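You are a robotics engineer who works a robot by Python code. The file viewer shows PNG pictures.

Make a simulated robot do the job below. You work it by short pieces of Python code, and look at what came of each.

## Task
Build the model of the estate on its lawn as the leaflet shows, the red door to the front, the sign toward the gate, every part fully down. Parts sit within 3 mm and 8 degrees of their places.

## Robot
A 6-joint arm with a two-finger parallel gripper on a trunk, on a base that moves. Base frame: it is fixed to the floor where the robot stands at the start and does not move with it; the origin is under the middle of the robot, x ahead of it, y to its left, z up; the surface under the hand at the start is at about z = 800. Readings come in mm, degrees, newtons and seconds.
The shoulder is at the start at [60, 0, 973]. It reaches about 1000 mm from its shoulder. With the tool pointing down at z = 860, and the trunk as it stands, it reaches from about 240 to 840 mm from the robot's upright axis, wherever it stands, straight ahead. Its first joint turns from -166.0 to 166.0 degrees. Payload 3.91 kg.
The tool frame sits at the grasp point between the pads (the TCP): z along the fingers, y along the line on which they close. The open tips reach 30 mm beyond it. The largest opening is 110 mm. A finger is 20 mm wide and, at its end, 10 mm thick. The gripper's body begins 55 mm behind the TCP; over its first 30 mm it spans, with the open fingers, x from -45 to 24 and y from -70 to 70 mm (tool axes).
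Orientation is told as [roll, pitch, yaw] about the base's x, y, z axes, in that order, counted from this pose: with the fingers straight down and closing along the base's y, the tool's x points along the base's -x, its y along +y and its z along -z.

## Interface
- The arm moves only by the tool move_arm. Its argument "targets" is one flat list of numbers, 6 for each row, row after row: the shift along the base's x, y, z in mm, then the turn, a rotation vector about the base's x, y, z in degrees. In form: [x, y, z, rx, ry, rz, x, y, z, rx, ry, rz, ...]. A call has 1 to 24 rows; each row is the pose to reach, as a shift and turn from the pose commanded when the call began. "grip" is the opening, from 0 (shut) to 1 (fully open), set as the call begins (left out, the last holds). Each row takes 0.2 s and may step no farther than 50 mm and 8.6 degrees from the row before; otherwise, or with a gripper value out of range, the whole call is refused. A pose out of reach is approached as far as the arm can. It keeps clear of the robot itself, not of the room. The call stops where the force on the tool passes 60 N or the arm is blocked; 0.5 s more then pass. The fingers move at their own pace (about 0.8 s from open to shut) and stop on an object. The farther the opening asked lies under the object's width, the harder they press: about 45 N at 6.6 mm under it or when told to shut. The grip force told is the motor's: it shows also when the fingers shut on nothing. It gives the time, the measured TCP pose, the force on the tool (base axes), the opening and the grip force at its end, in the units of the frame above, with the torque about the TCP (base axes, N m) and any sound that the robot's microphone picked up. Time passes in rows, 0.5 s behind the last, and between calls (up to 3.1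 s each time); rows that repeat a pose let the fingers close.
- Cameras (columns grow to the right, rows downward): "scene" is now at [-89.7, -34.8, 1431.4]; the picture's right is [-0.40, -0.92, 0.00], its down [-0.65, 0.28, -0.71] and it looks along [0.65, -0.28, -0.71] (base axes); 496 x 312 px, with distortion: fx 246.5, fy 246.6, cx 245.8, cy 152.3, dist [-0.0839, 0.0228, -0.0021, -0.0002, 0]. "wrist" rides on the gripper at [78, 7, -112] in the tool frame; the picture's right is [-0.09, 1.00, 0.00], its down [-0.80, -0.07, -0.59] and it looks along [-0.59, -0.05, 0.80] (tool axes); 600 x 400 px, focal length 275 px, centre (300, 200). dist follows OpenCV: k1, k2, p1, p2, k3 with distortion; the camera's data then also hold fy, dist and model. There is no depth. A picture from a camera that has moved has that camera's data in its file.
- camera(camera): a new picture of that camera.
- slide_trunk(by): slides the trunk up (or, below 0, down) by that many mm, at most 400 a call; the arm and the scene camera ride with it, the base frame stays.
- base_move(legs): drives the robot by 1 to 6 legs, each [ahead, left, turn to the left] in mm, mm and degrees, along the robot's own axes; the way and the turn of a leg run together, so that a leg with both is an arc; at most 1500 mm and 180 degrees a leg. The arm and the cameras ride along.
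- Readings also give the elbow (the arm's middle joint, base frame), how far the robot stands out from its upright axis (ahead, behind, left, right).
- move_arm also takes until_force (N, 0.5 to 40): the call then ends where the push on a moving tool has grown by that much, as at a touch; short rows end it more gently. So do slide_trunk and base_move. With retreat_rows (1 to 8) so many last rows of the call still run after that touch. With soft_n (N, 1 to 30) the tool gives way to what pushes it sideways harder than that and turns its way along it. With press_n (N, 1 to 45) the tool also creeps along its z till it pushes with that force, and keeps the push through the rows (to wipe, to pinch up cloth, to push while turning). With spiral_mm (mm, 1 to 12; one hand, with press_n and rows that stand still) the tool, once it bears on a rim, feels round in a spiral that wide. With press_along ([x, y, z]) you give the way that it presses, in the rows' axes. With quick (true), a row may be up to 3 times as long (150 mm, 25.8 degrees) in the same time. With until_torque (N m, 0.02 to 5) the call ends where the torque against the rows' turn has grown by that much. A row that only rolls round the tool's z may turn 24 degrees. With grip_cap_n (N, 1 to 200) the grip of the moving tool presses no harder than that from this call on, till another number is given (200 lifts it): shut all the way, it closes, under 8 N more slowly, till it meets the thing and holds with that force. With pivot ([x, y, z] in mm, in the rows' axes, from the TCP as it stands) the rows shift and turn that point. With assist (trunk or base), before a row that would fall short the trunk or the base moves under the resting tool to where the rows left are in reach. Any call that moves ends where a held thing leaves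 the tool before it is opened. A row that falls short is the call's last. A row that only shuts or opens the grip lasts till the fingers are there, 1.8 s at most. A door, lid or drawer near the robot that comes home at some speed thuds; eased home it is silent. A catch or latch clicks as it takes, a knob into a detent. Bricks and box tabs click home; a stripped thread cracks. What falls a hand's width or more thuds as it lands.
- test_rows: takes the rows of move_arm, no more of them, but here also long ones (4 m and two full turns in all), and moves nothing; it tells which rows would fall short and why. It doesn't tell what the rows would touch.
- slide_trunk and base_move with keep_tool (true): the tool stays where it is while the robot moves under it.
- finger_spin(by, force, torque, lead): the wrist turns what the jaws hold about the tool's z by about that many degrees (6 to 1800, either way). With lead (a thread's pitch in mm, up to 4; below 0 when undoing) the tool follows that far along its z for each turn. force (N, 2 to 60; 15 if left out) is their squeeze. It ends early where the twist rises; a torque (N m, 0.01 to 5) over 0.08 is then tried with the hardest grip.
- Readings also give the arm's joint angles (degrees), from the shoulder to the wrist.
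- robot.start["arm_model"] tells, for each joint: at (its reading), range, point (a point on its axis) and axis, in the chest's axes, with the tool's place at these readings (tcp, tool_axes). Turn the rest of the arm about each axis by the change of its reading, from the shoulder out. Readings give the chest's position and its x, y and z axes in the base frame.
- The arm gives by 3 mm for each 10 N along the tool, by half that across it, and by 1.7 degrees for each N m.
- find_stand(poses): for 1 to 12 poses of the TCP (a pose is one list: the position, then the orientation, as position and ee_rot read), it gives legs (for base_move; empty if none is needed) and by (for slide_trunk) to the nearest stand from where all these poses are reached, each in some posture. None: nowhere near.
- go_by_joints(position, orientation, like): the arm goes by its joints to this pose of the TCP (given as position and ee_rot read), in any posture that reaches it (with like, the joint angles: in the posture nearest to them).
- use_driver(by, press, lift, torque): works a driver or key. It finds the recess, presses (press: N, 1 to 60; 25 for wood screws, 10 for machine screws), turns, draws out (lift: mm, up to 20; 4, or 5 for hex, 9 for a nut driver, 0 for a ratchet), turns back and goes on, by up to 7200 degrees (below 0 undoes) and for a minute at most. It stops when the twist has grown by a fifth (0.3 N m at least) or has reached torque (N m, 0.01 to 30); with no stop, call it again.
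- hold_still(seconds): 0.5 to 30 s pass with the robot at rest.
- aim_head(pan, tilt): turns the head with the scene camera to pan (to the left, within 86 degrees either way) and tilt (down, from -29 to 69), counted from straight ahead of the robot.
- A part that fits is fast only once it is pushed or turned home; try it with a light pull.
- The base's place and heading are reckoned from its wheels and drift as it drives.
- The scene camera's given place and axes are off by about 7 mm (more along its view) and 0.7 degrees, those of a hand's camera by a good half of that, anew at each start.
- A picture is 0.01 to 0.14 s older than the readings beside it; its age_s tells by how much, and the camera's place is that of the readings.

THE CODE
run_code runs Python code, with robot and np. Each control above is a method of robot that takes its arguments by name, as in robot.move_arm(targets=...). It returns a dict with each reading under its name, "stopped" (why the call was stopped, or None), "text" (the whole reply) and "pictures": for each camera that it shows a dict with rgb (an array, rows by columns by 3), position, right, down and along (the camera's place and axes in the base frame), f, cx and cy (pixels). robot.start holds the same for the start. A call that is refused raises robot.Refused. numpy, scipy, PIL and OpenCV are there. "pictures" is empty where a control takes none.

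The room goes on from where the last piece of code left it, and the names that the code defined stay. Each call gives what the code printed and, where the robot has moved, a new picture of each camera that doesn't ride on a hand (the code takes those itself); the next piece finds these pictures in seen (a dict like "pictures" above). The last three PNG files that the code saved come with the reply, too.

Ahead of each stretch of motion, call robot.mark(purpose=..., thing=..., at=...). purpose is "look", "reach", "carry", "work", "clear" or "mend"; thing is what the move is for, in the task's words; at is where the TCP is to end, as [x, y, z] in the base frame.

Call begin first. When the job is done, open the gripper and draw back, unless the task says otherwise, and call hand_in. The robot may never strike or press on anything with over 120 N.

Request:
begin()

```text
The code runs in /workdir/runs/start0.
clock: 0.0
position: [437.9, -2.7, 1081.2]
ee_rot: [0.0, 0.0, 0.0]
ft_force: [-0.5, -0.6, -0.1]
torque: [-0.02, 0.02, -0.03]
finger_gap: 109.9
gripper_force: 0.0
joint angles: [-9.5, 10.5, 0.0, 90.8, 0.0, 78.7, 9.5]
elbow: [88.5, 5.8, 1403.4]
trunk travel left (down, up): [-388.0, 152.0]
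robot x, y, heading: [1.4, -1.2, 0.2]
stands out: [484.0, 280.0, 280.0, 280.0]
chest position: [-0.6, -0.3, 974.1]
chest axes: [[1.0, 0.0, -0.0004], [0.0, 1.0, -0.0001], [0.0004, 0.0001, 1.0]]
head pan, tilt: [-23.6, 45.1]
at 0 s; pictures: scene
```

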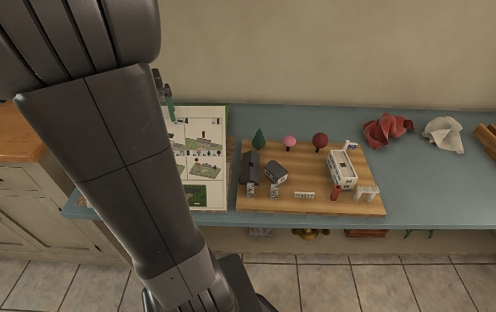

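```python
from PIL import Image
import cv2, json
print(robot.start.keys())
print(robot.start['arm_model'])
def save(p,name,s=2):
    im=Image.fromarray(p['rgb']); im=im.resize((im.width*s,im.height*s),Image.LANCZOS); im.save(name)
r=robot.camera(camera='wrist'); w0=r['pictures']['wrist']; save(w0,'w0.png')
print({k:v for k,v in w0.items() if k!='rgb'})
r=robot.camera(camera='scene'); s0=r['pictures']['scene']; save(s0,'s0.png',3)
print({k:v for k,v in s0.items() if k!='rgb'})
print(r['text'])
```

```text
dict_keys(['stopped', 'text', 'clock', 'position', 'ee_rot', 'ft_force', 'torque', 'finger_gap', 'gripper_force', 'joint angles', 'elbow', 'trunk travel left (down, up)', 'robot x, y, heading', 'stands out', 'chest position', 'chest axes', 'head pan, tilt', 'pictures', 'arm_model'])
{'at': [-9.53, 10.5, 0.0, 90.78, 0.0, 78.72, 9.53], 'range': [[-164.0, 164.0], [-84.0, 118.0], [0.0, 0.0], [2.0, 152.0], [-164.0, 164.0], [-115.0, 115.0], [-172.0, 172.0]], 'point': [[59.7, 0.0, -179.9], [59.6, -0.1, 0.1], [82.7, 3.8, 127.0], [88.2, 4.8, 432.1], [190.0, 21.9, 360.5], [437.6, -2.6, 312.8], [437.6, -2.6, 242.8]], 'axis': [[0.0004, 0.0001, -1.0], [-0.1656, 0.9862, 0.0], [0.0, 0.0, 0.0], [-0.1656, 0.9862, 0.0], [0.9672, 0.1624, -0.1952], [-0.1656, 0.9862, -0.0001], [0.0005, 0.0, -1.0]], 'slides': [False, False, False, False, False, False, False], 'tcp': [437.7, -2.6, 107.8], 'tool_axes': [[-1.0, 0.0, -0.0005], [0.0, 1.0, 0.0], [0.0005, 0.0, -1.0]]}
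{'position': array([ 360.1,    3.7, 1191.5]), 'right': array([ 8.93e-02,  9.96e-01, -2.00e-04]), 'down': array([ 0.8006, -0.0717,  0.5949]), 'along': array([ 0.5925, -0.0533, -0.8038]), 'f': 275.1, 'cx': 300.0, 'cy': 200.0, 'age_s': 0.021}
{'position': array([ -89.7,  -34.8, 1431.4]), 'right': array([-4.011e-01, -9.160e-01,  2.000e-04]), 'down': array([-0.6492,  0.2841, -0.7056]), 'along': array([ 0.6463, -0.2831, -0.7086]), 'f': 246.5, 'cx': 245.8, 'cy': 152.3, 'fy': 246.6, 'dist': array([-0.0839,  0.0228, -0.0021, -0.0002,  0.    ]), 'model': 'radial', 'age_s': 0.027}
taken
at 0 s; pictures: w0.png, s0.png
```

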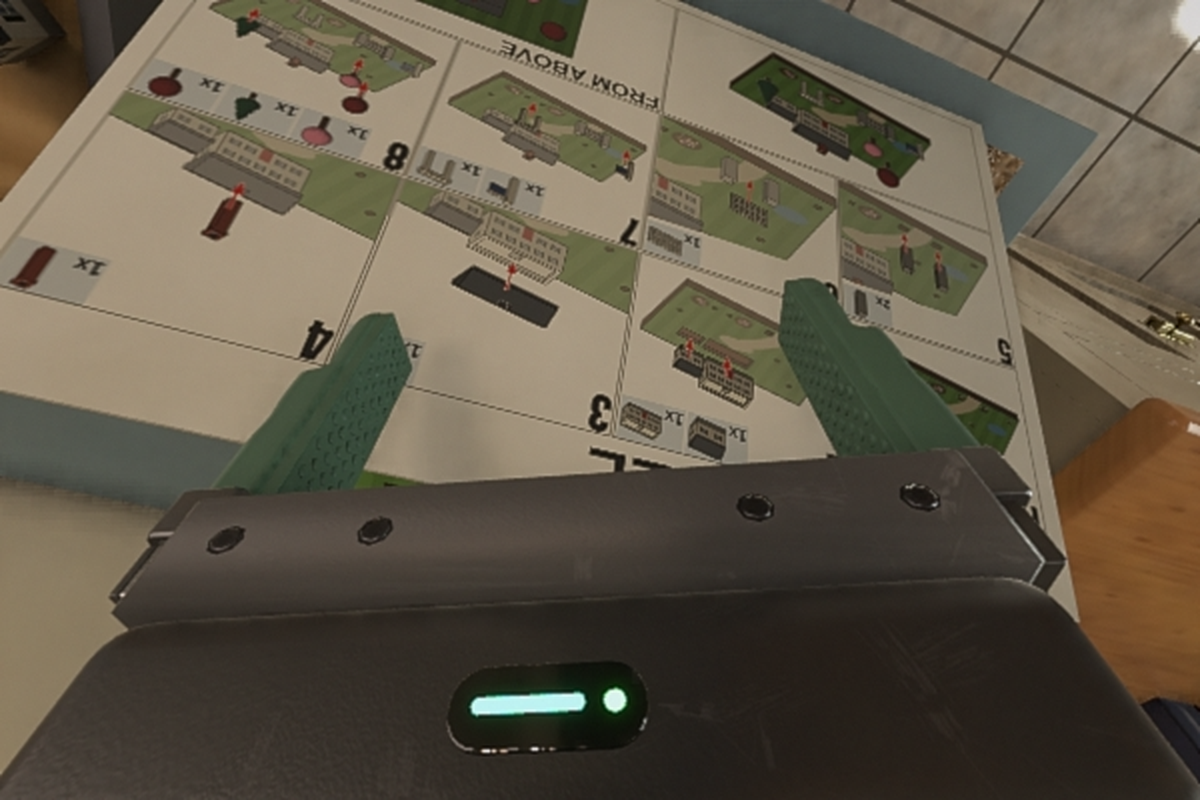

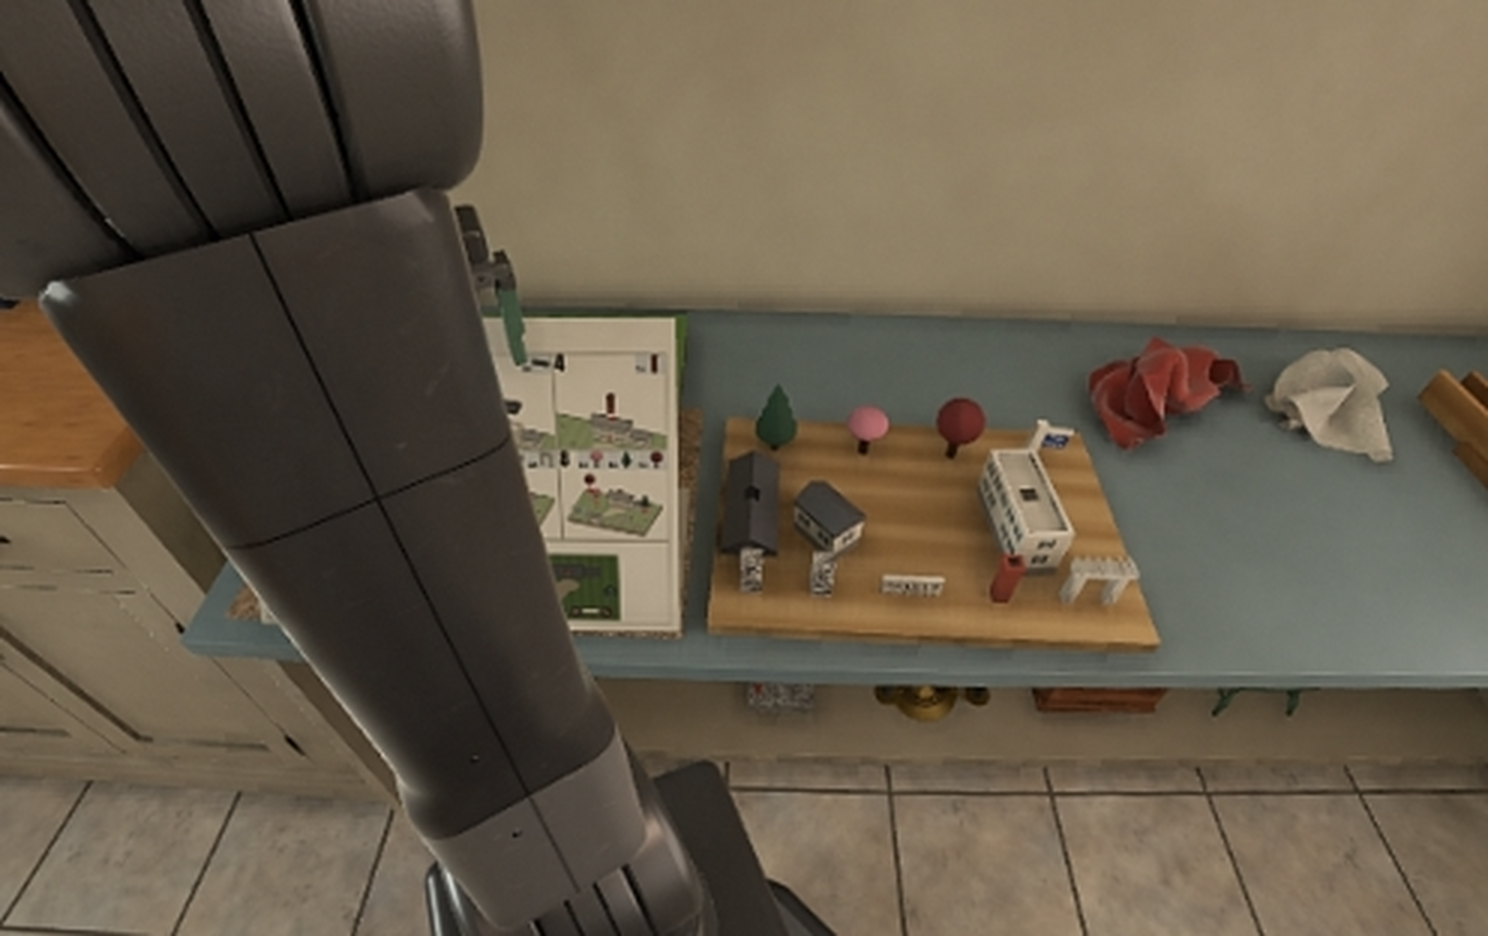

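```python
def ray(p,u,v):
    if 'dist' in p:
        K=np.array([[p['f'],0,p['cx']],[0,p.get('fy',p['f']),p['cy']],[0,0,1]])
        x,y=cv2.undistortPoints(np.array([[[u,v]]],float),K,np.array(p['dist'])).ravel()
    else:
        x=(u-p['cx'])/p['f']; y=(v-p['cy'])/p['f']
    d=x*np.array(p['right'])+y*np.array(p['down'])+np.array(p['along'])
    return np.array(p['position'],float),d/np.linalg.norm(d)
def onz(p,u,v,z):
    o,d=ray(p,u,v); return o+d*(z-o[2])/d[2]
def proj(p,P):
    P=np.atleast_2d(P).astype(float)-p['position']
    x=P@p['right'];y=P@p['down'];z=P@p['along']
    x=x/z;y=y/z
    if 'dist' in p:
        k1,k2,p1,p2,k3=p['dist'];r2=x*x+y*y
        s=1+k1*r2+k2*r2**2+k3*r2**3
        x,y=x*s+2*p1*x*y+p2*(r2+2*x*x),y*s+p1*(r2+2*y*y)+2*p2*x*y
    return np.stack([x*p['f']+p['cx'],y*p.get('fy',p['f'])+p['cy']],-1)
def tri(obs):
    A=np.zeros((3,3));b=np.zeros(3);R=[]
    for p,u,v in obs:
        o,d=ray(p,u,v);M=np.eye(3)-np.outer(d,d);A+=M;b+=M@o;R.append((o,M))
    X=np.linalg.solve(A,b)
    return X,[round(float(np.linalg.norm(M@(X-o))),1) for o,M in R]
def crop(p,box,s,name,rot=False):
    im=Image.fromarray(p['rgb']).crop(box); im=im.resize((im.width*s,im.height*s),Image.BICUBIC)
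    if rot: im=im.rotate(180)
    im.save(name)
np.set_printoptions(precision=1,suppress=True)
for n,(u,v) in dict(lf_nr=(682,635),lf_fr=(677,318),b_nl=(709,628),b_nr=(1159,645),b_fr=(1085,432),b_fl=(727,418),t_nl=(186,645),t_nr=(1487,680),t_f=(800,312),t_f2=(1480,335)).items():
    print(n,onz(s0,u/3,v/3,800))
for n,(u,v) in dict(lf_nl=(980,125),tb=(1095,132),four=(318,340),eight=(395,157),lf_far=(0,392),lf_far2=(400,475),lf_l=(1075,610),lf_r=(140,30)).items():
    print(n,onz(w0,u/2,v/2,800))
print(tri([(w0,318/2,340/2),(s0,560/3,362/3)]))
print(tri([(w0,32/2,265/2),(s0,654/3,364/3)]))
print(tri([(w0,165/2,86/2),(s0,657/3,458/3)]))
crop(w0,(0,0,600,260),3,'a.png',True)
crop(s0,(140,90,400,230),6,'b.png')
```

```text
lf_nr [ 282.9 -139.   800. ]
lf_fr [ 788.9 -321.6  800. ]
b_nl [ 279.8 -166.2  800. ]
b_nr [  78.8 -562.7  800. ]
b_fr [ 349.4 -709.2  800. ]
b_fl [ 555.4 -302.9  800. ]
t_nl [462.8 323.8 800. ]
t_nr [ -93.1 -835.   800. ]
t_f [ 729.6 -496.3  800. ]
t_f2 [  263.2 -1456.8   800. ]
lf_nl [450.4 242.  800. ]
tb [461.4 317.9 800. ]
four [ 567.2 -246.9  800. ]
eight [ 435.6 -140.5  800. ]
lf_far [ 593.1 -545.   800. ]
lf_far2 [ 722.6 -226.6  800. ]
lf_l [1021.9  532.5  800. ]
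lf_r [ 353.4 -268.8  800. ]
(array([ 444.6,  -98.5, 1032. ]), [0.1, 0.1])
(array([ 410.7, -174.6, 1031.3]), [1.0, 1.0])
(array([ 372.8, -158.7,  956.6]), [1.7, 1.7])
at 0 s; pictures: a.png, b.png
```

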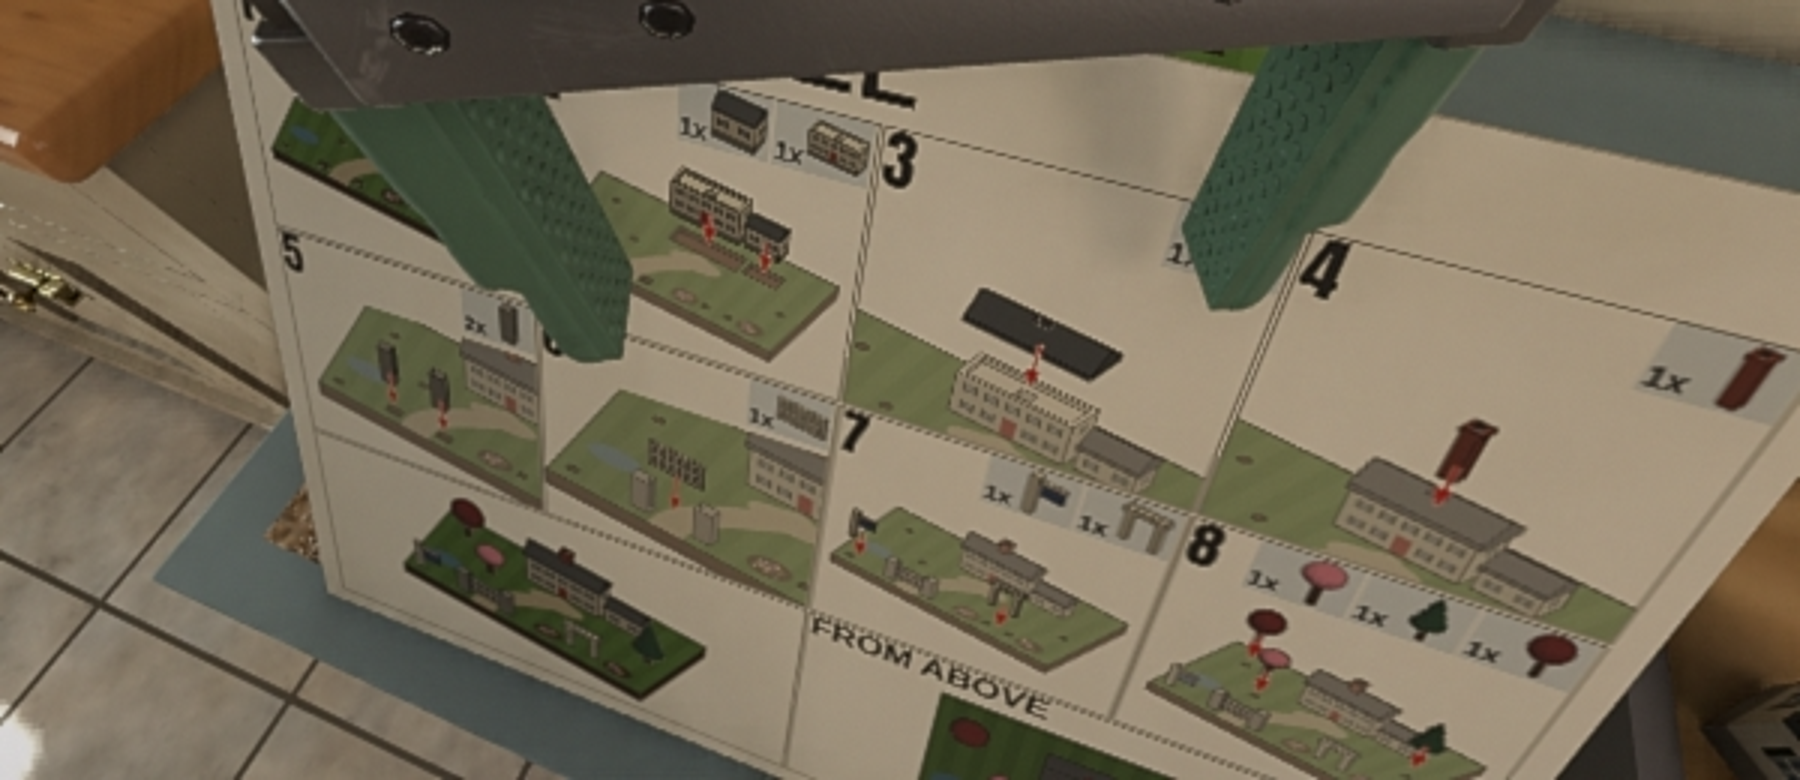

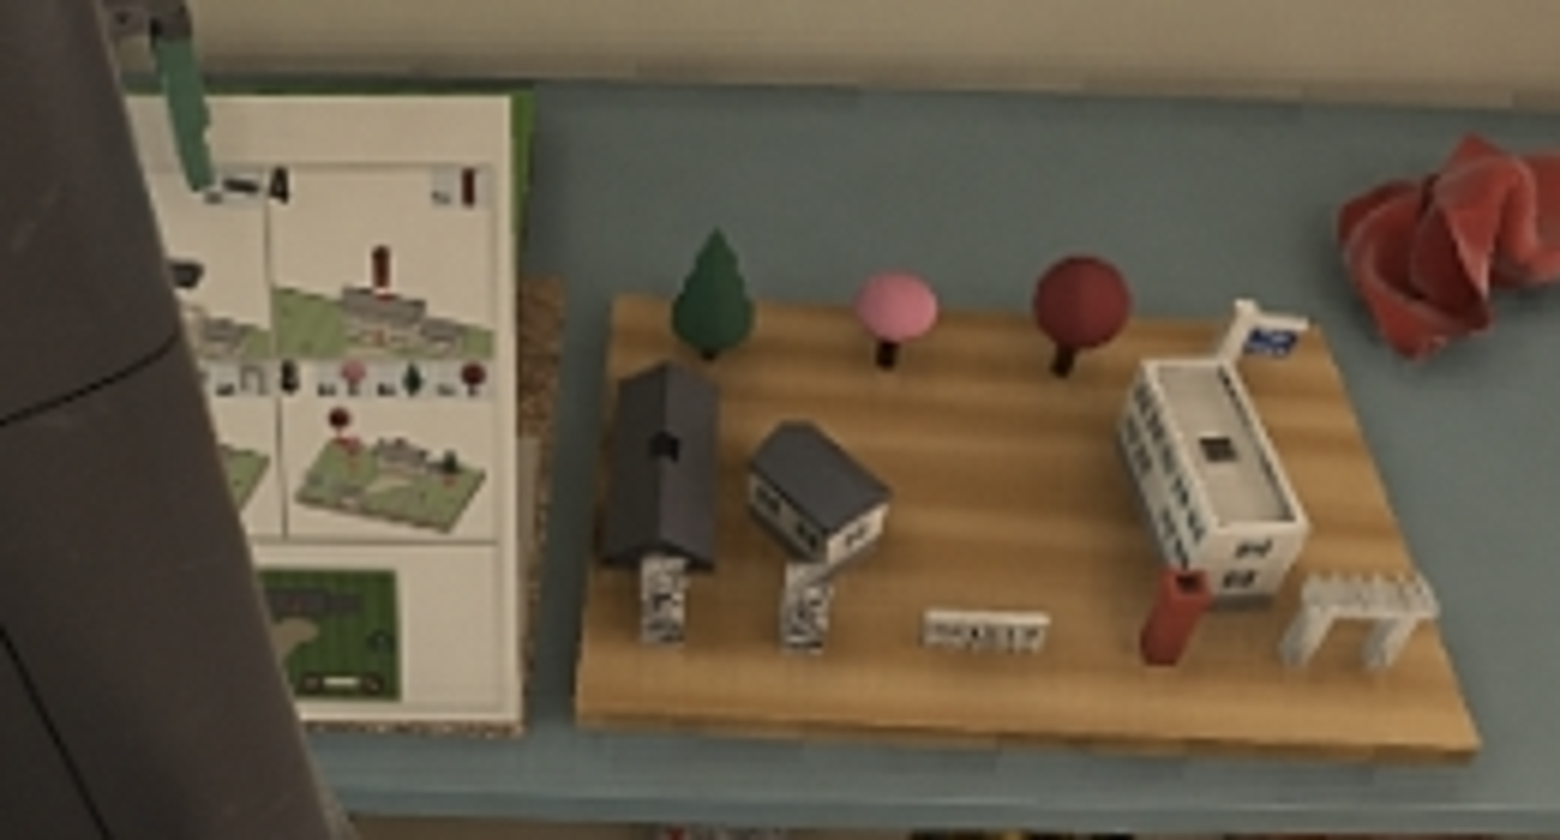

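```python
print(onz(s0,900/3,765/3,0),onz(s0,1400/3,765/3,0))
robot.mark(purpose='look',thing='the lawn',at=[437.9,-2.7,1081.2])
r=robot.aim_head(pan=45,tilt=35); print(r['text'])
s1=r['pictures'].get('scene') or robot.camera(camera='scene')['pictures']['scene']; save(s1,'s1.png',2)
r=robot.aim_head(pan=-55,tilt=42)
s2=r['pictures'].get('scene') or robot.camera(camera='scene')['pictures']['scene']; save(s2,'s2.png',3)
```

```text
[ 307.7 -556.7   -0. ] [ -133.  -1481.2     0. ]
clock: 1.8
position: [437.9, -2.6, 1081.2]
ee_rot: [0.0, 0.0, 0.0]
ft_force: [0.1, 0.6, -0.1]
torque: [0.0, -0.01, 0.0]
finger_gap: 109.9
gripper_force: 0.0
joint angles: [-9.5, 10.5, 0.0, 90.8, 0.0, 78.7, 9.5]
elbow: [88.5, 5.8, 1403.4]
trunk travel left (down, up): [-388.0, 152.0]
robot x, y, heading: [1.4, -1.2, 0.2]
stands out: [484.0, 280.0, 280.0, 280.0]
chest position: [-0.6, -0.3, 974.1]
chest axes: [[1.0, 0.0, -0.0004], [0.0, 1.0, -0.0001], [0.0004, 0.0001, 1.0]]
head pan, tilt: [45.0, 35.1]
at 4 s; pictures: scene, s1.png, s2.png
```

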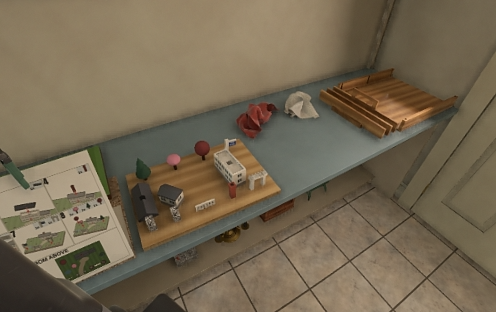

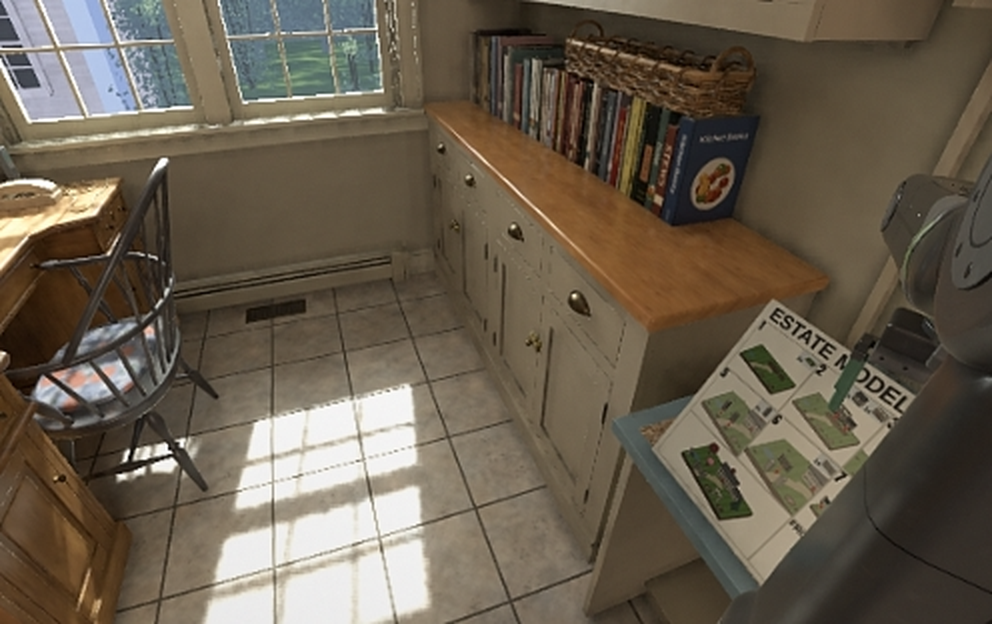

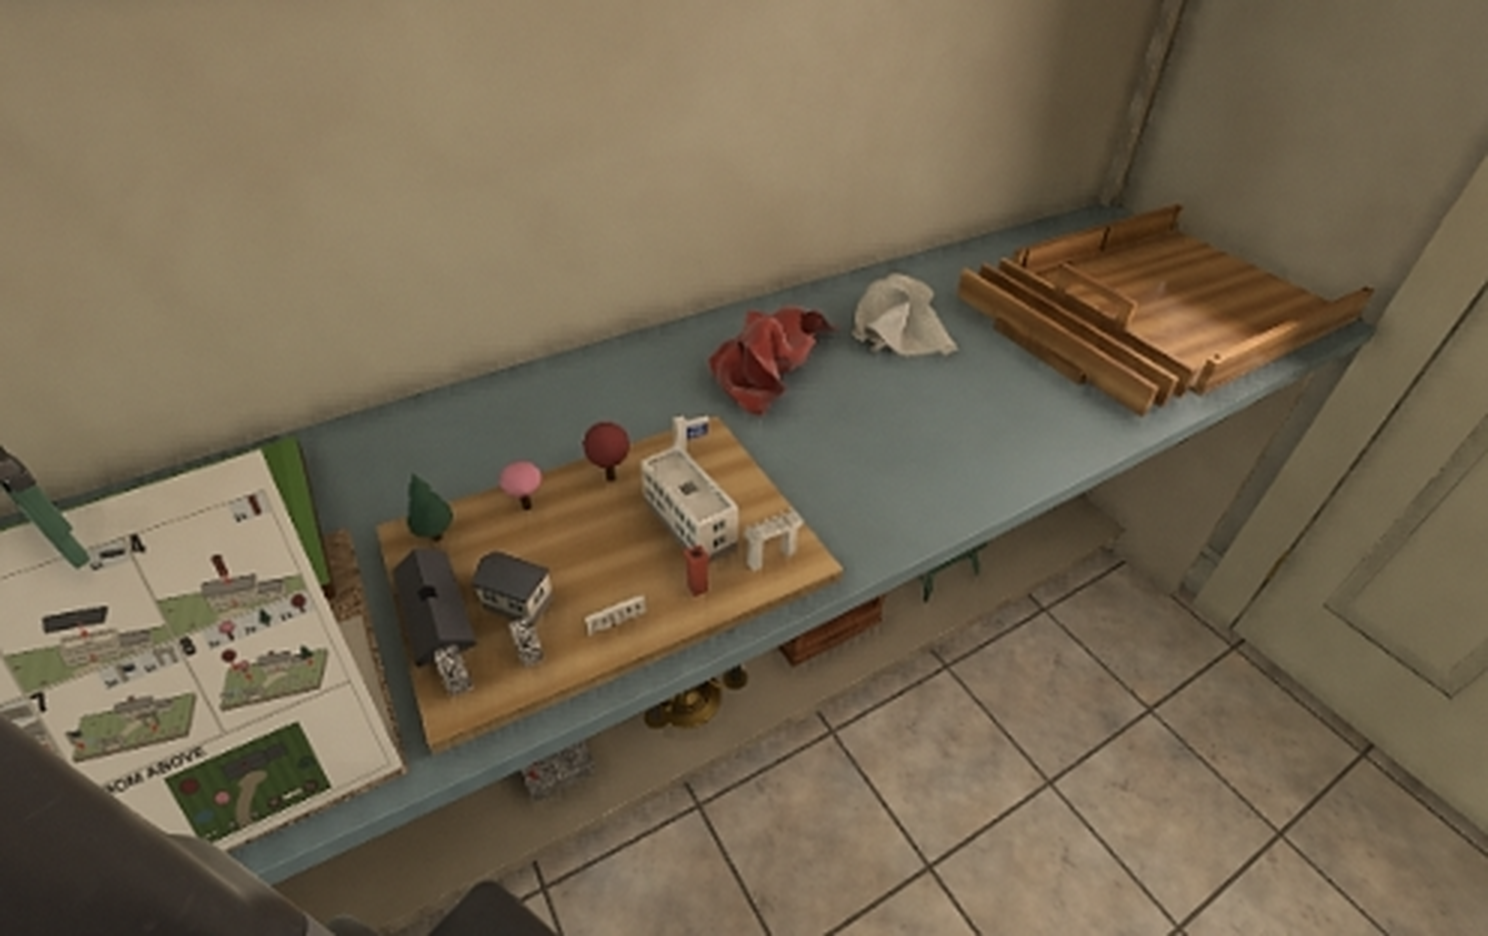

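```python
for p in (s1,s2): print({k:v for k,v in p.items() if k in('position',)})
E=np.array([onz(s0,186/3,643/3,800),onz(s0,1000/3,668/3,800),onz(s0,1487/3,672/3,800),onz(s2,1372/3,325/3,800),onz(s2,800/3,612/3,800),onz(s1,612/2,420/2,800)])
print(E)
c=E.mean(0);u_,s_,vt=np.linalg.svd(E-c);print(np.round(vt[0],4).tolist(),np.degrees(np.arctan2(vt[1,1],vt[1,0])))
print('leaflet TR',tri([(s0,677/3,318/3),(s2,260/3,450/3)]))
print('leaflet BR',tri([(s0,682/3,633/3),(s2,403/3,770/3)]))
print('leaflet BL',tri([(w0,980/2,125/2),(s1,655/2,452/2)]))
print('five',tri([(w0,1005/2,350/2),(s1,723/2,380/2)]))
print('four',tri([(w0,318/2,340/2),(s0,560/3,362/3),(s2,138/3,545/3)]))
print('tblcorner',tri([(w0,1095/2,132/2),(s1,612/2,420/2),(s0,186/3,643/3)]))
print('board NR',tri([(s0,1159/3,643/3),(s2,843/3,570/3)]))
crop(s1,(300,130,480,312),6,'a.png')
crop(s2,(0,130,150,300),7,'b.png')
crop(s2,(115,125,295,260),8,'c.png')
```

```text
{'position': array([-102.4,   67.1, 1447.4])}
{'position': array([-118. ,  -73.4, 1436.3])}
[[  465.4   324.    800. ]
 [  126.   -402.2   800. ]
 [  -87.9  -844.2   800. ]
 [ -413.4 -1552.7   800. ]
 [   94.2  -491.1   800. ]
 [  450.7   325.8   800. ]]
[-0.4212, -0.9069, -0.0] 155.08689424498328
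leaflet TR (array([ 402.9, -196. , 1080. ]), [2.2, 2.2])
leaflet BR (array([ 249.7, -130.5,  862.4]), [1.7, 1.7])
leaflet BL (array([449.5, 241. , 795.1]), [3.9, 3.9])
five (array([525.9, 198.8, 938. ]), [7.3, 7.3])
four (array([ 444.4,  -98.5, 1034.1]), [1.4, 1.4, 2.6])
tblcorner (array([465.3, 328.3, 790.3]), [2.3, 5.4, 6.6])
board NR (array([  75.4, -545.6,  824.7]), [1.9, 1.9])
at 4 s; pictures: a.png, b.png, c.png
```

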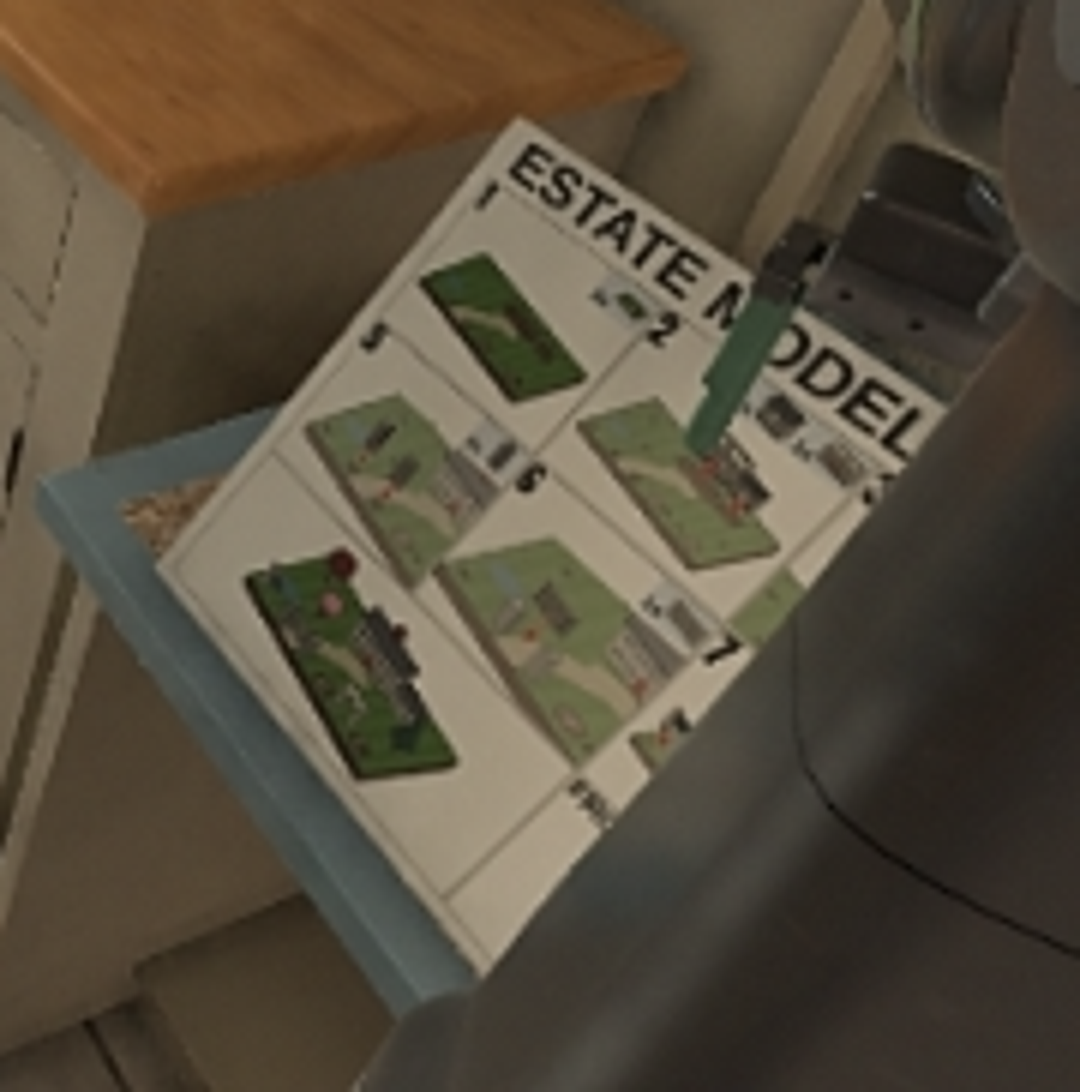

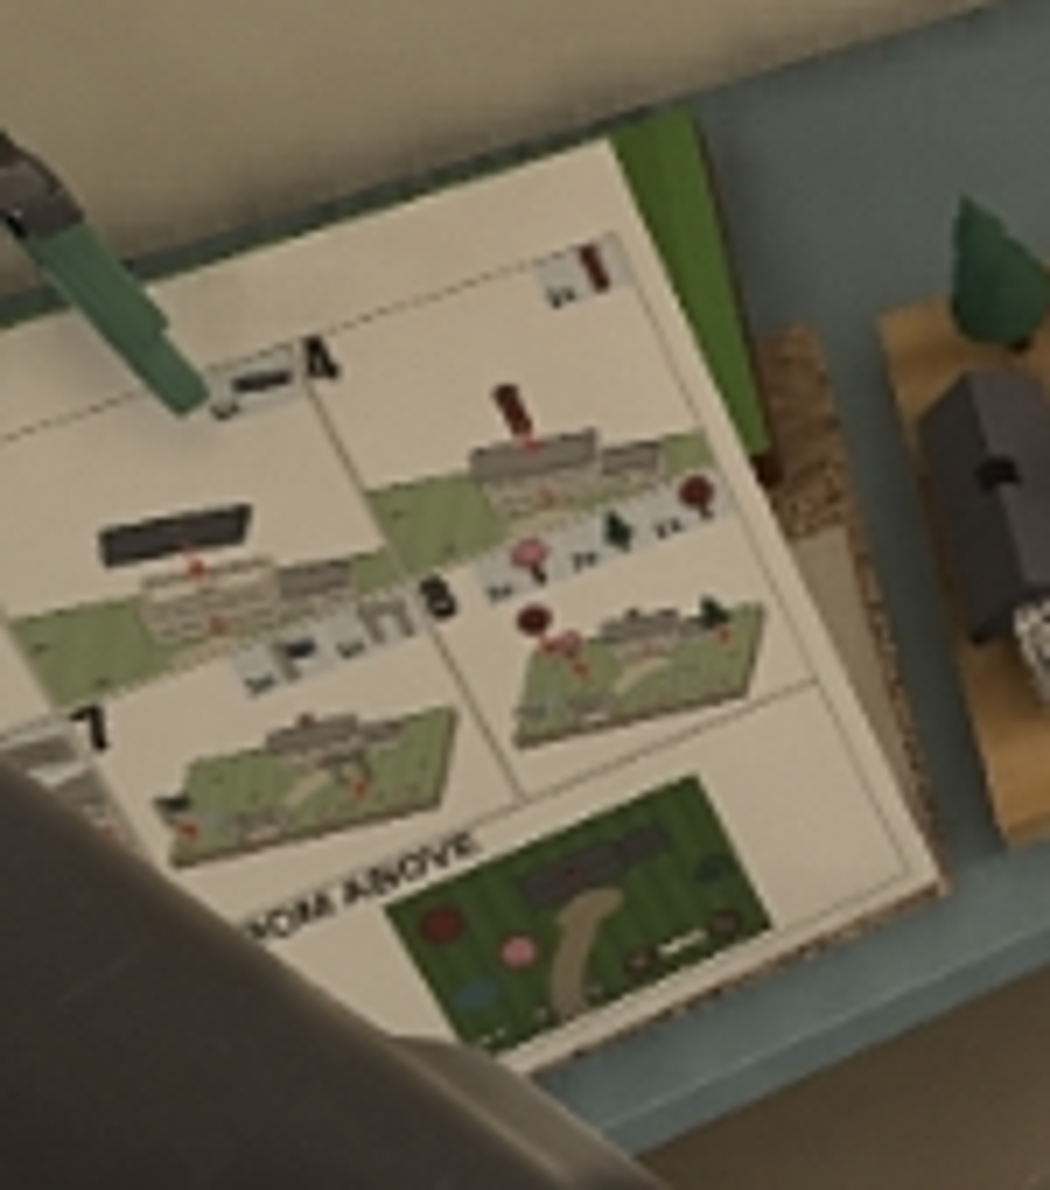

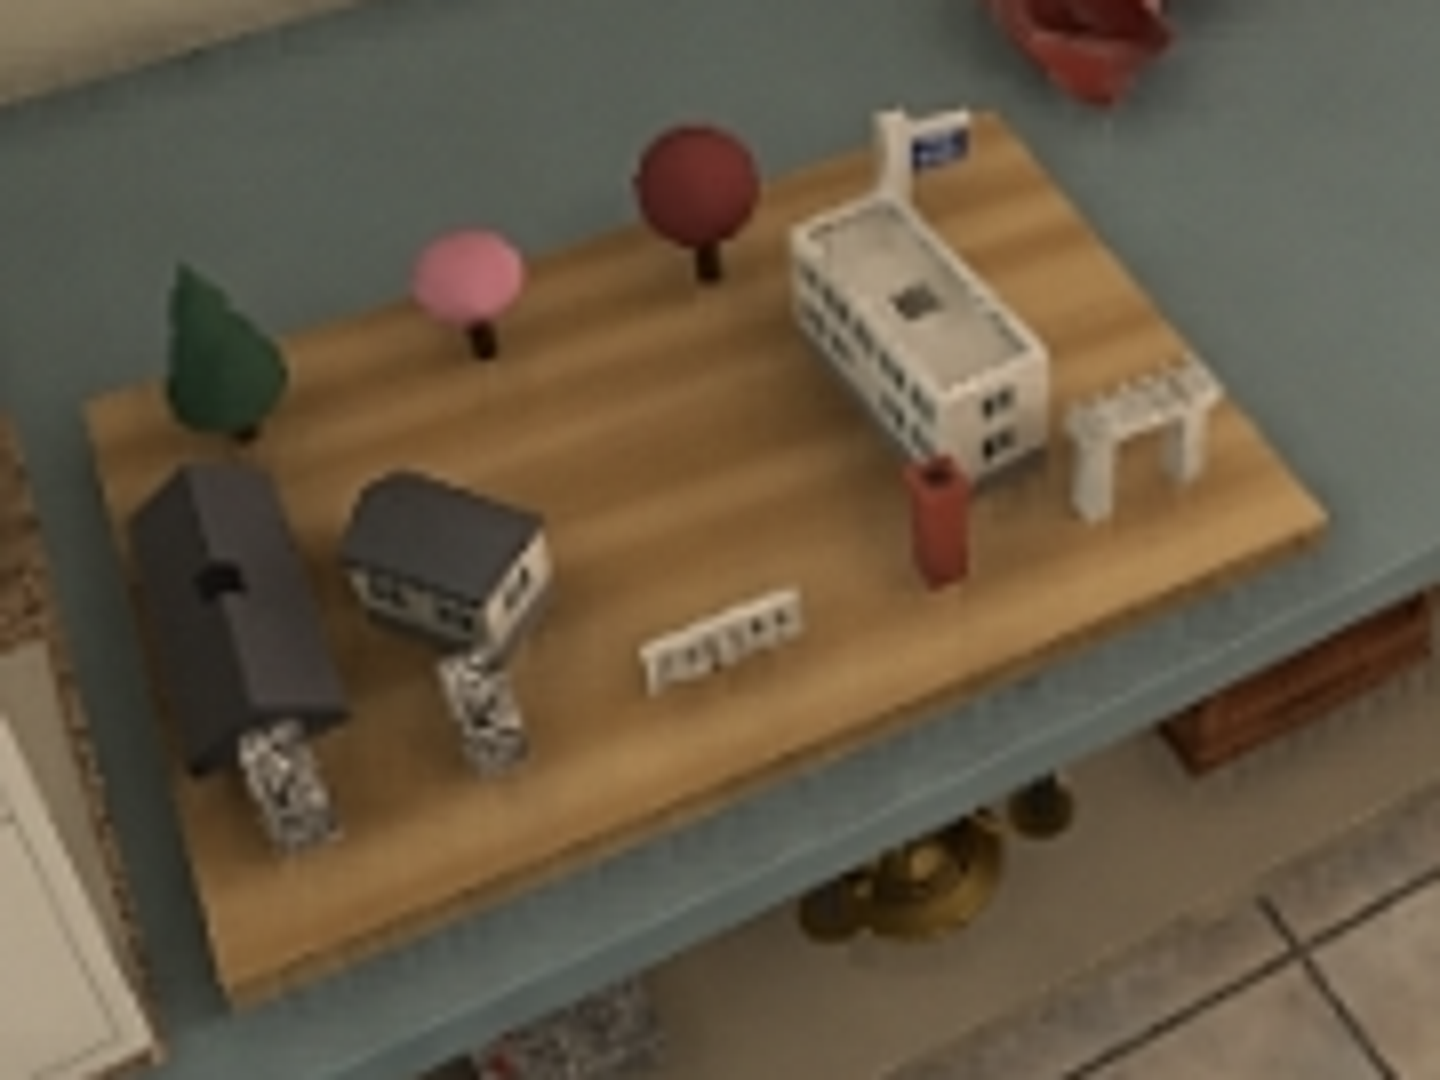

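```python
TH=np.radians(-24.9)
Dx=np.array([np.cos(TH),np.sin(TH),0]);Sx=np.array([-np.sin(TH),np.cos(TH),0]);Zx=np.array([0,0,1.])
MT=np.array([Dx,Sx,Zx])
def T(P): return np.asarray(P,float)@MT.T
def B(Q): return np.asarray(Q,float)@MT
print('lawn',T(onz(s2,110.7,195,822)),T(onz(s2,98.6,145.7,822)))
robot.mark(purpose='look',thing='headroom over the lawn',at=[437.9,-2.7,1081.2])
r=robot.aim_head(pan=-35,tilt=8)
s3=robot.camera(camera='scene')['pictures']['scene']; save(s3,'s3.png',2)
```

```text
lawn [553.2  17.3 822. ] [837.9  25.4 822. ]
at 5 s; pictures: scene, s3.png
```

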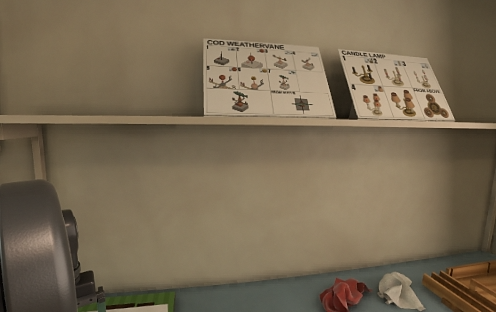

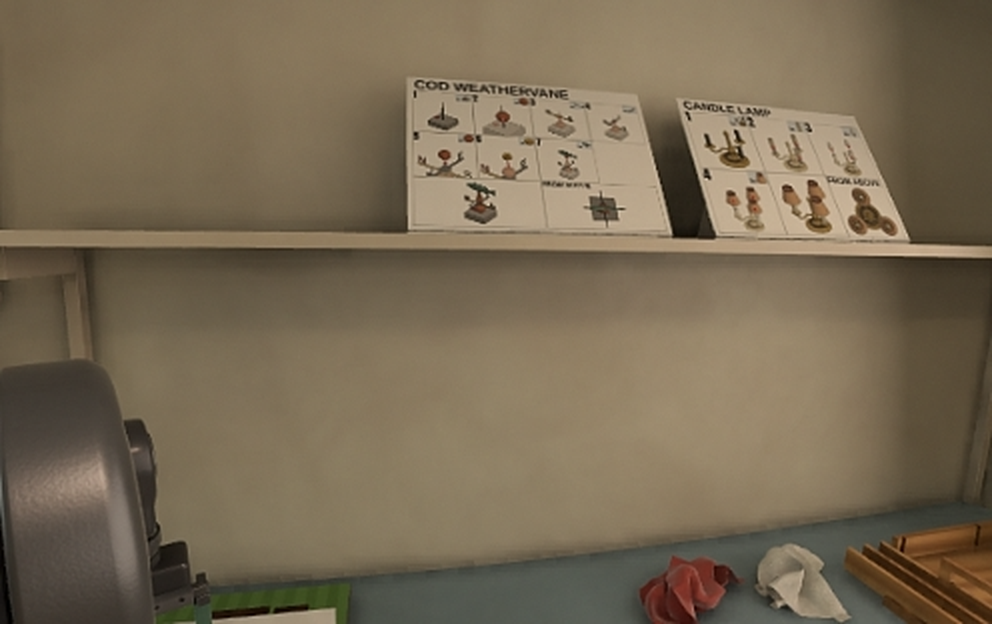

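```python
print(s3['position'])
def ond(p,u,v,d):
    o,r=ray(p,u,v);o=T(o);r=T(r);return o+r*(d-o[0])/r[0]
for d in (550,600,650,700):
    print(d,ond(s3,407/2,231/2,d),ond(s3,672/2,236/2,d),ond(s3,0,246/2,d),ond(s3,200,249/2,d))
print('upright',ond(s3,45,140,865),ond(s3,33,138,835),ond(s3,0,140,650))
print('wall',T(onz(s3,400/2,577/2,800)),T(onz(s3,800/2,527/2,800)),T(onz(s0,800/3,312/3,800)))
print('bracket s1',[ (ond(s1,950/2,5/2,d)) for d in (550,600,650,700)])
print('sideboard',[T(onz(s1,650/2,322/2,z)) for z in (900,950)],[T(onz(s0,112/3,470/3,z)) for z in (900,950)], T(tri([(s1,650/2,322/2),(s0,105/3,470/3),(w0,1150/2,405/2)])[0]))
from scipy.spatial.transform import Rotation as Rot
from scipy.optimize import least_squares
AM=robot.start['arm_model']
def fk(q):
    # returns list of (R,t) per joint in chest frame, and tcp pose
    R=np.eye(3);t=np.zeros(3);out=[]
    for i in range(7):
        a=np.array(AM['axis'][i]);p=np.array(AM['point'][i])
        if np.linalg.norm(a)>0.5:
            Ri=Rot.from_rotvec(a/np.linalg.norm(a)*np.radians(q[i]-AM['at'][i])).as_matrix()
            t=t+R@(p-Ri@p);R=R@Ri
        out.append((R.copy(),t.copy()))
    return out,R@np.array(AM['tcp'])+t,R@np.array(AM['tool_axes']).T
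print(fk(AM['at'])[1:])
print(robot.test_rows(targets=[0,0,60,0,0,0])['text'])
# rectify leaflet
o=B([452,-8,1075]);b=B([315,-8,803]);up=(o-b)/np.linalg.norm(o-b);print(np.linalg.norm(o-b))
def rect(p,O,ex,ey,W,H,s):
    X,Y=np.meshgrid(np.arange(int(W*s))/s,np.arange(int(H*s))/s)
    P=O+X[...,None]*ex+Y[...,None]*ey
    uv=proj(p,P.reshape(-1,3)).reshape(X.shape+(2,)).astype(np.float32)-0.5
    return cv2.remap(p['rgb'],uv[...,0],uv[...,1],cv2.INTER_CUBIC)
im=rect(w0,o+Sx*430,-Sx,-up,440,310,4);Image.fromarray(np.clip(im*1.5,0,255).astype(np.uint8)).save('a.png')
```

```text
[ -86.9  -57.6 1494.6]
550 [ 550.   -93.2 1500.7] [ 550.  -441.1 1495.5] [ 550.   359.3 1487. ] [ 550.   -84.5 1479.2]
600 [ 600.   -93.6 1501.2] [ 600.  -470.2 1495.5] [ 600.   396.4 1486.3] [ 600.   -84.1 1478. ]
650 [ 650.   -94.  1501.7] [ 650.  -499.4 1495.6] [ 650.   433.5 1485.7] [ 650.   -83.7 1476.7]
700 [ 700.   -94.3 1502.2] [ 700.  -528.5 1495.7] [ 700.   470.5 1485.1] [ 700.   -83.4 1475.4]
upright [ 865.   454.1 1423.3] [ 835.   473.9 1432.9] [ 650.   438.9 1441.6]
wall [866.3 -60.5 800. ] [  854.4 -1012.9   800. ] [ 870.8 -143.   800. ]
bracket s1 [array([ 550. ,  402.6, 1426. ]), array([ 600. ,  431.3, 1424.4]), array([ 650. ,  460. , 1422.8]), array([ 700. ,  488.7, 1421.2])]
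sideboard [array([403.1, 594.7, 900. ]), array([355.2, 542. , 950. ])] [array([426.7, 596.9, 900. ]), array([380.2, 534.3, 950. ])] [415.5 599.  893.7]
(array([437.7,  -2.6, 107.8]), array([[-1.,  0.,  0.],
       [ 0.,  1.,  0.],
       [-0.,  0., -1.]]))
every row is in reach
304.55377193526925
at 5 s; pictures: scene, a.png
```

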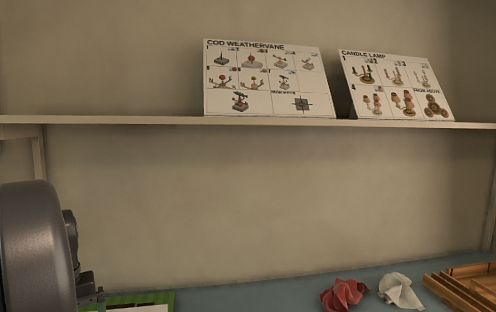

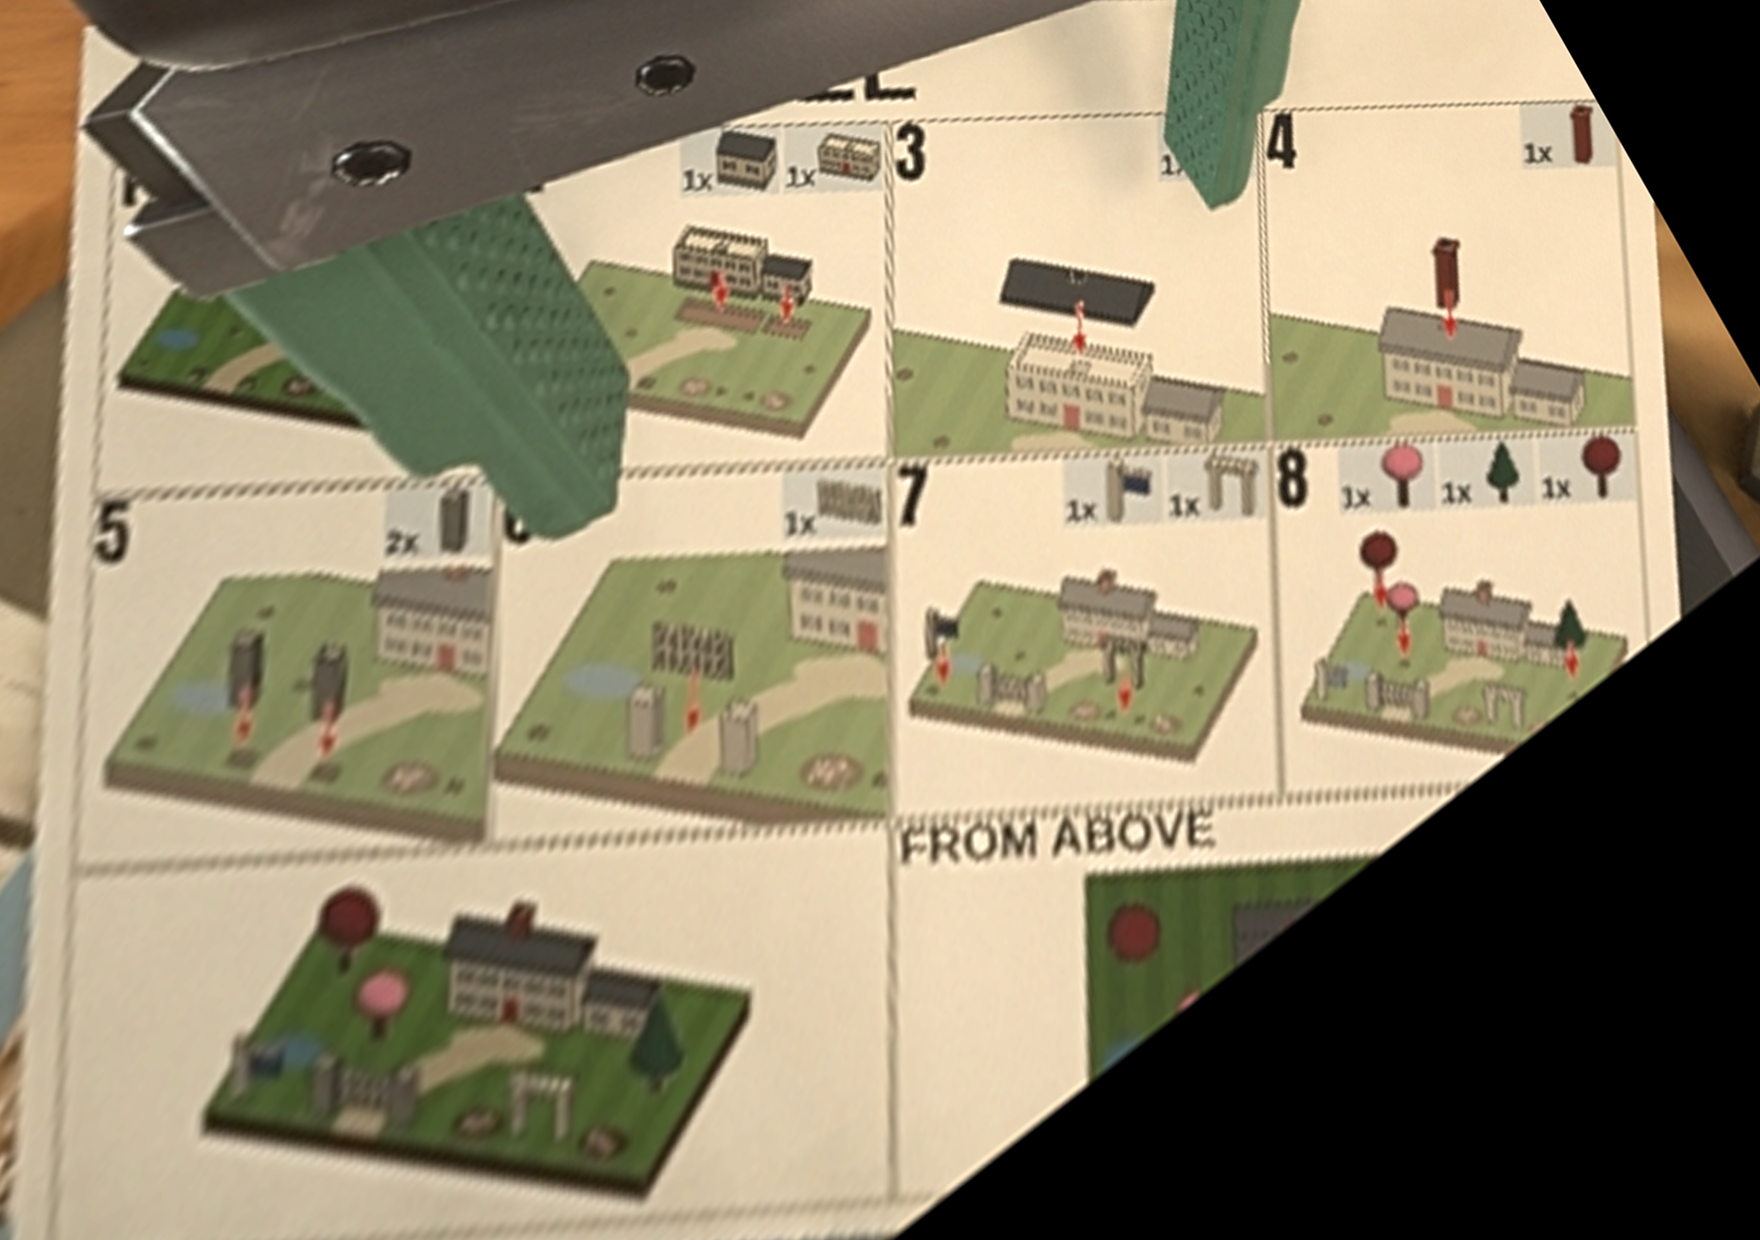

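```python
print('base corner',[T(onz(s0,712/3,763/3,z)) for z in (150,250,350)])
mv=B([50,100,0]);print(mv)
robot.mark(purpose='reach',thing='a stand for the lawn and the parts',at=[437.9+mv[0],-2.7+mv[1],1226])
r=robot.slide_trunk(by=145);print(r['stopped'],r['position'])
w1=robot.camera(camera='wrist')['pictures']['wrist']
r=robot.base_move(legs=[[float(mv[0]),float(mv[1]),0]]);print(r['text'])
robot.aim_head(pan=-35,tilt=48)
w2=robot.camera(camera='wrist')['pictures']['wrist'];crop(w2,(0,0,600,400),2,'a.png',True)
s4=robot.camera(camera='scene')['pictures']['scene'];save(s4,'b.png',3)
```

```text
base corner [array([451.3, -13.8, 150. ]), array([410.9, -18.1, 250. ]), array([370.4, -22.4, 350. ])]
[87.5 69.7  0. ]
None [439.0, -3.3, 1225.6]
clock: 9.3
position: [524.4, 67.8, 1224.9]
ee_rot: [0.0, 0.1, 0.1]
ft_force: [0.8, -0.6, 0.5]
torque: [0.0, -0.01, -0.02]
finger_gap: 109.9
gripper_force: 0.1
joint angles: [-9.6, 10.5, 0.0, 90.7, 0.0, 78.8, 9.6]
elbow: [172.7, 72.3, 1551.0]
trunk travel left (down, up): [-533.0, 7.0]
robot x, y, heading: [88.1, 65.9, 0.1]
stands out: [484.0, 280.0, 280.0, 280.0]
chest position: [87.3, 70.3, 1117.6]
chest axes: [[1.0, 0.0009, -0.0006], [-0.0009, 1.0, -0.0002], [0.0006, 0.0002, 1.0]]
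head pan, tilt: [-35.0, 7.9]
at 11 s; pictures: scene, a.png, b.png
```

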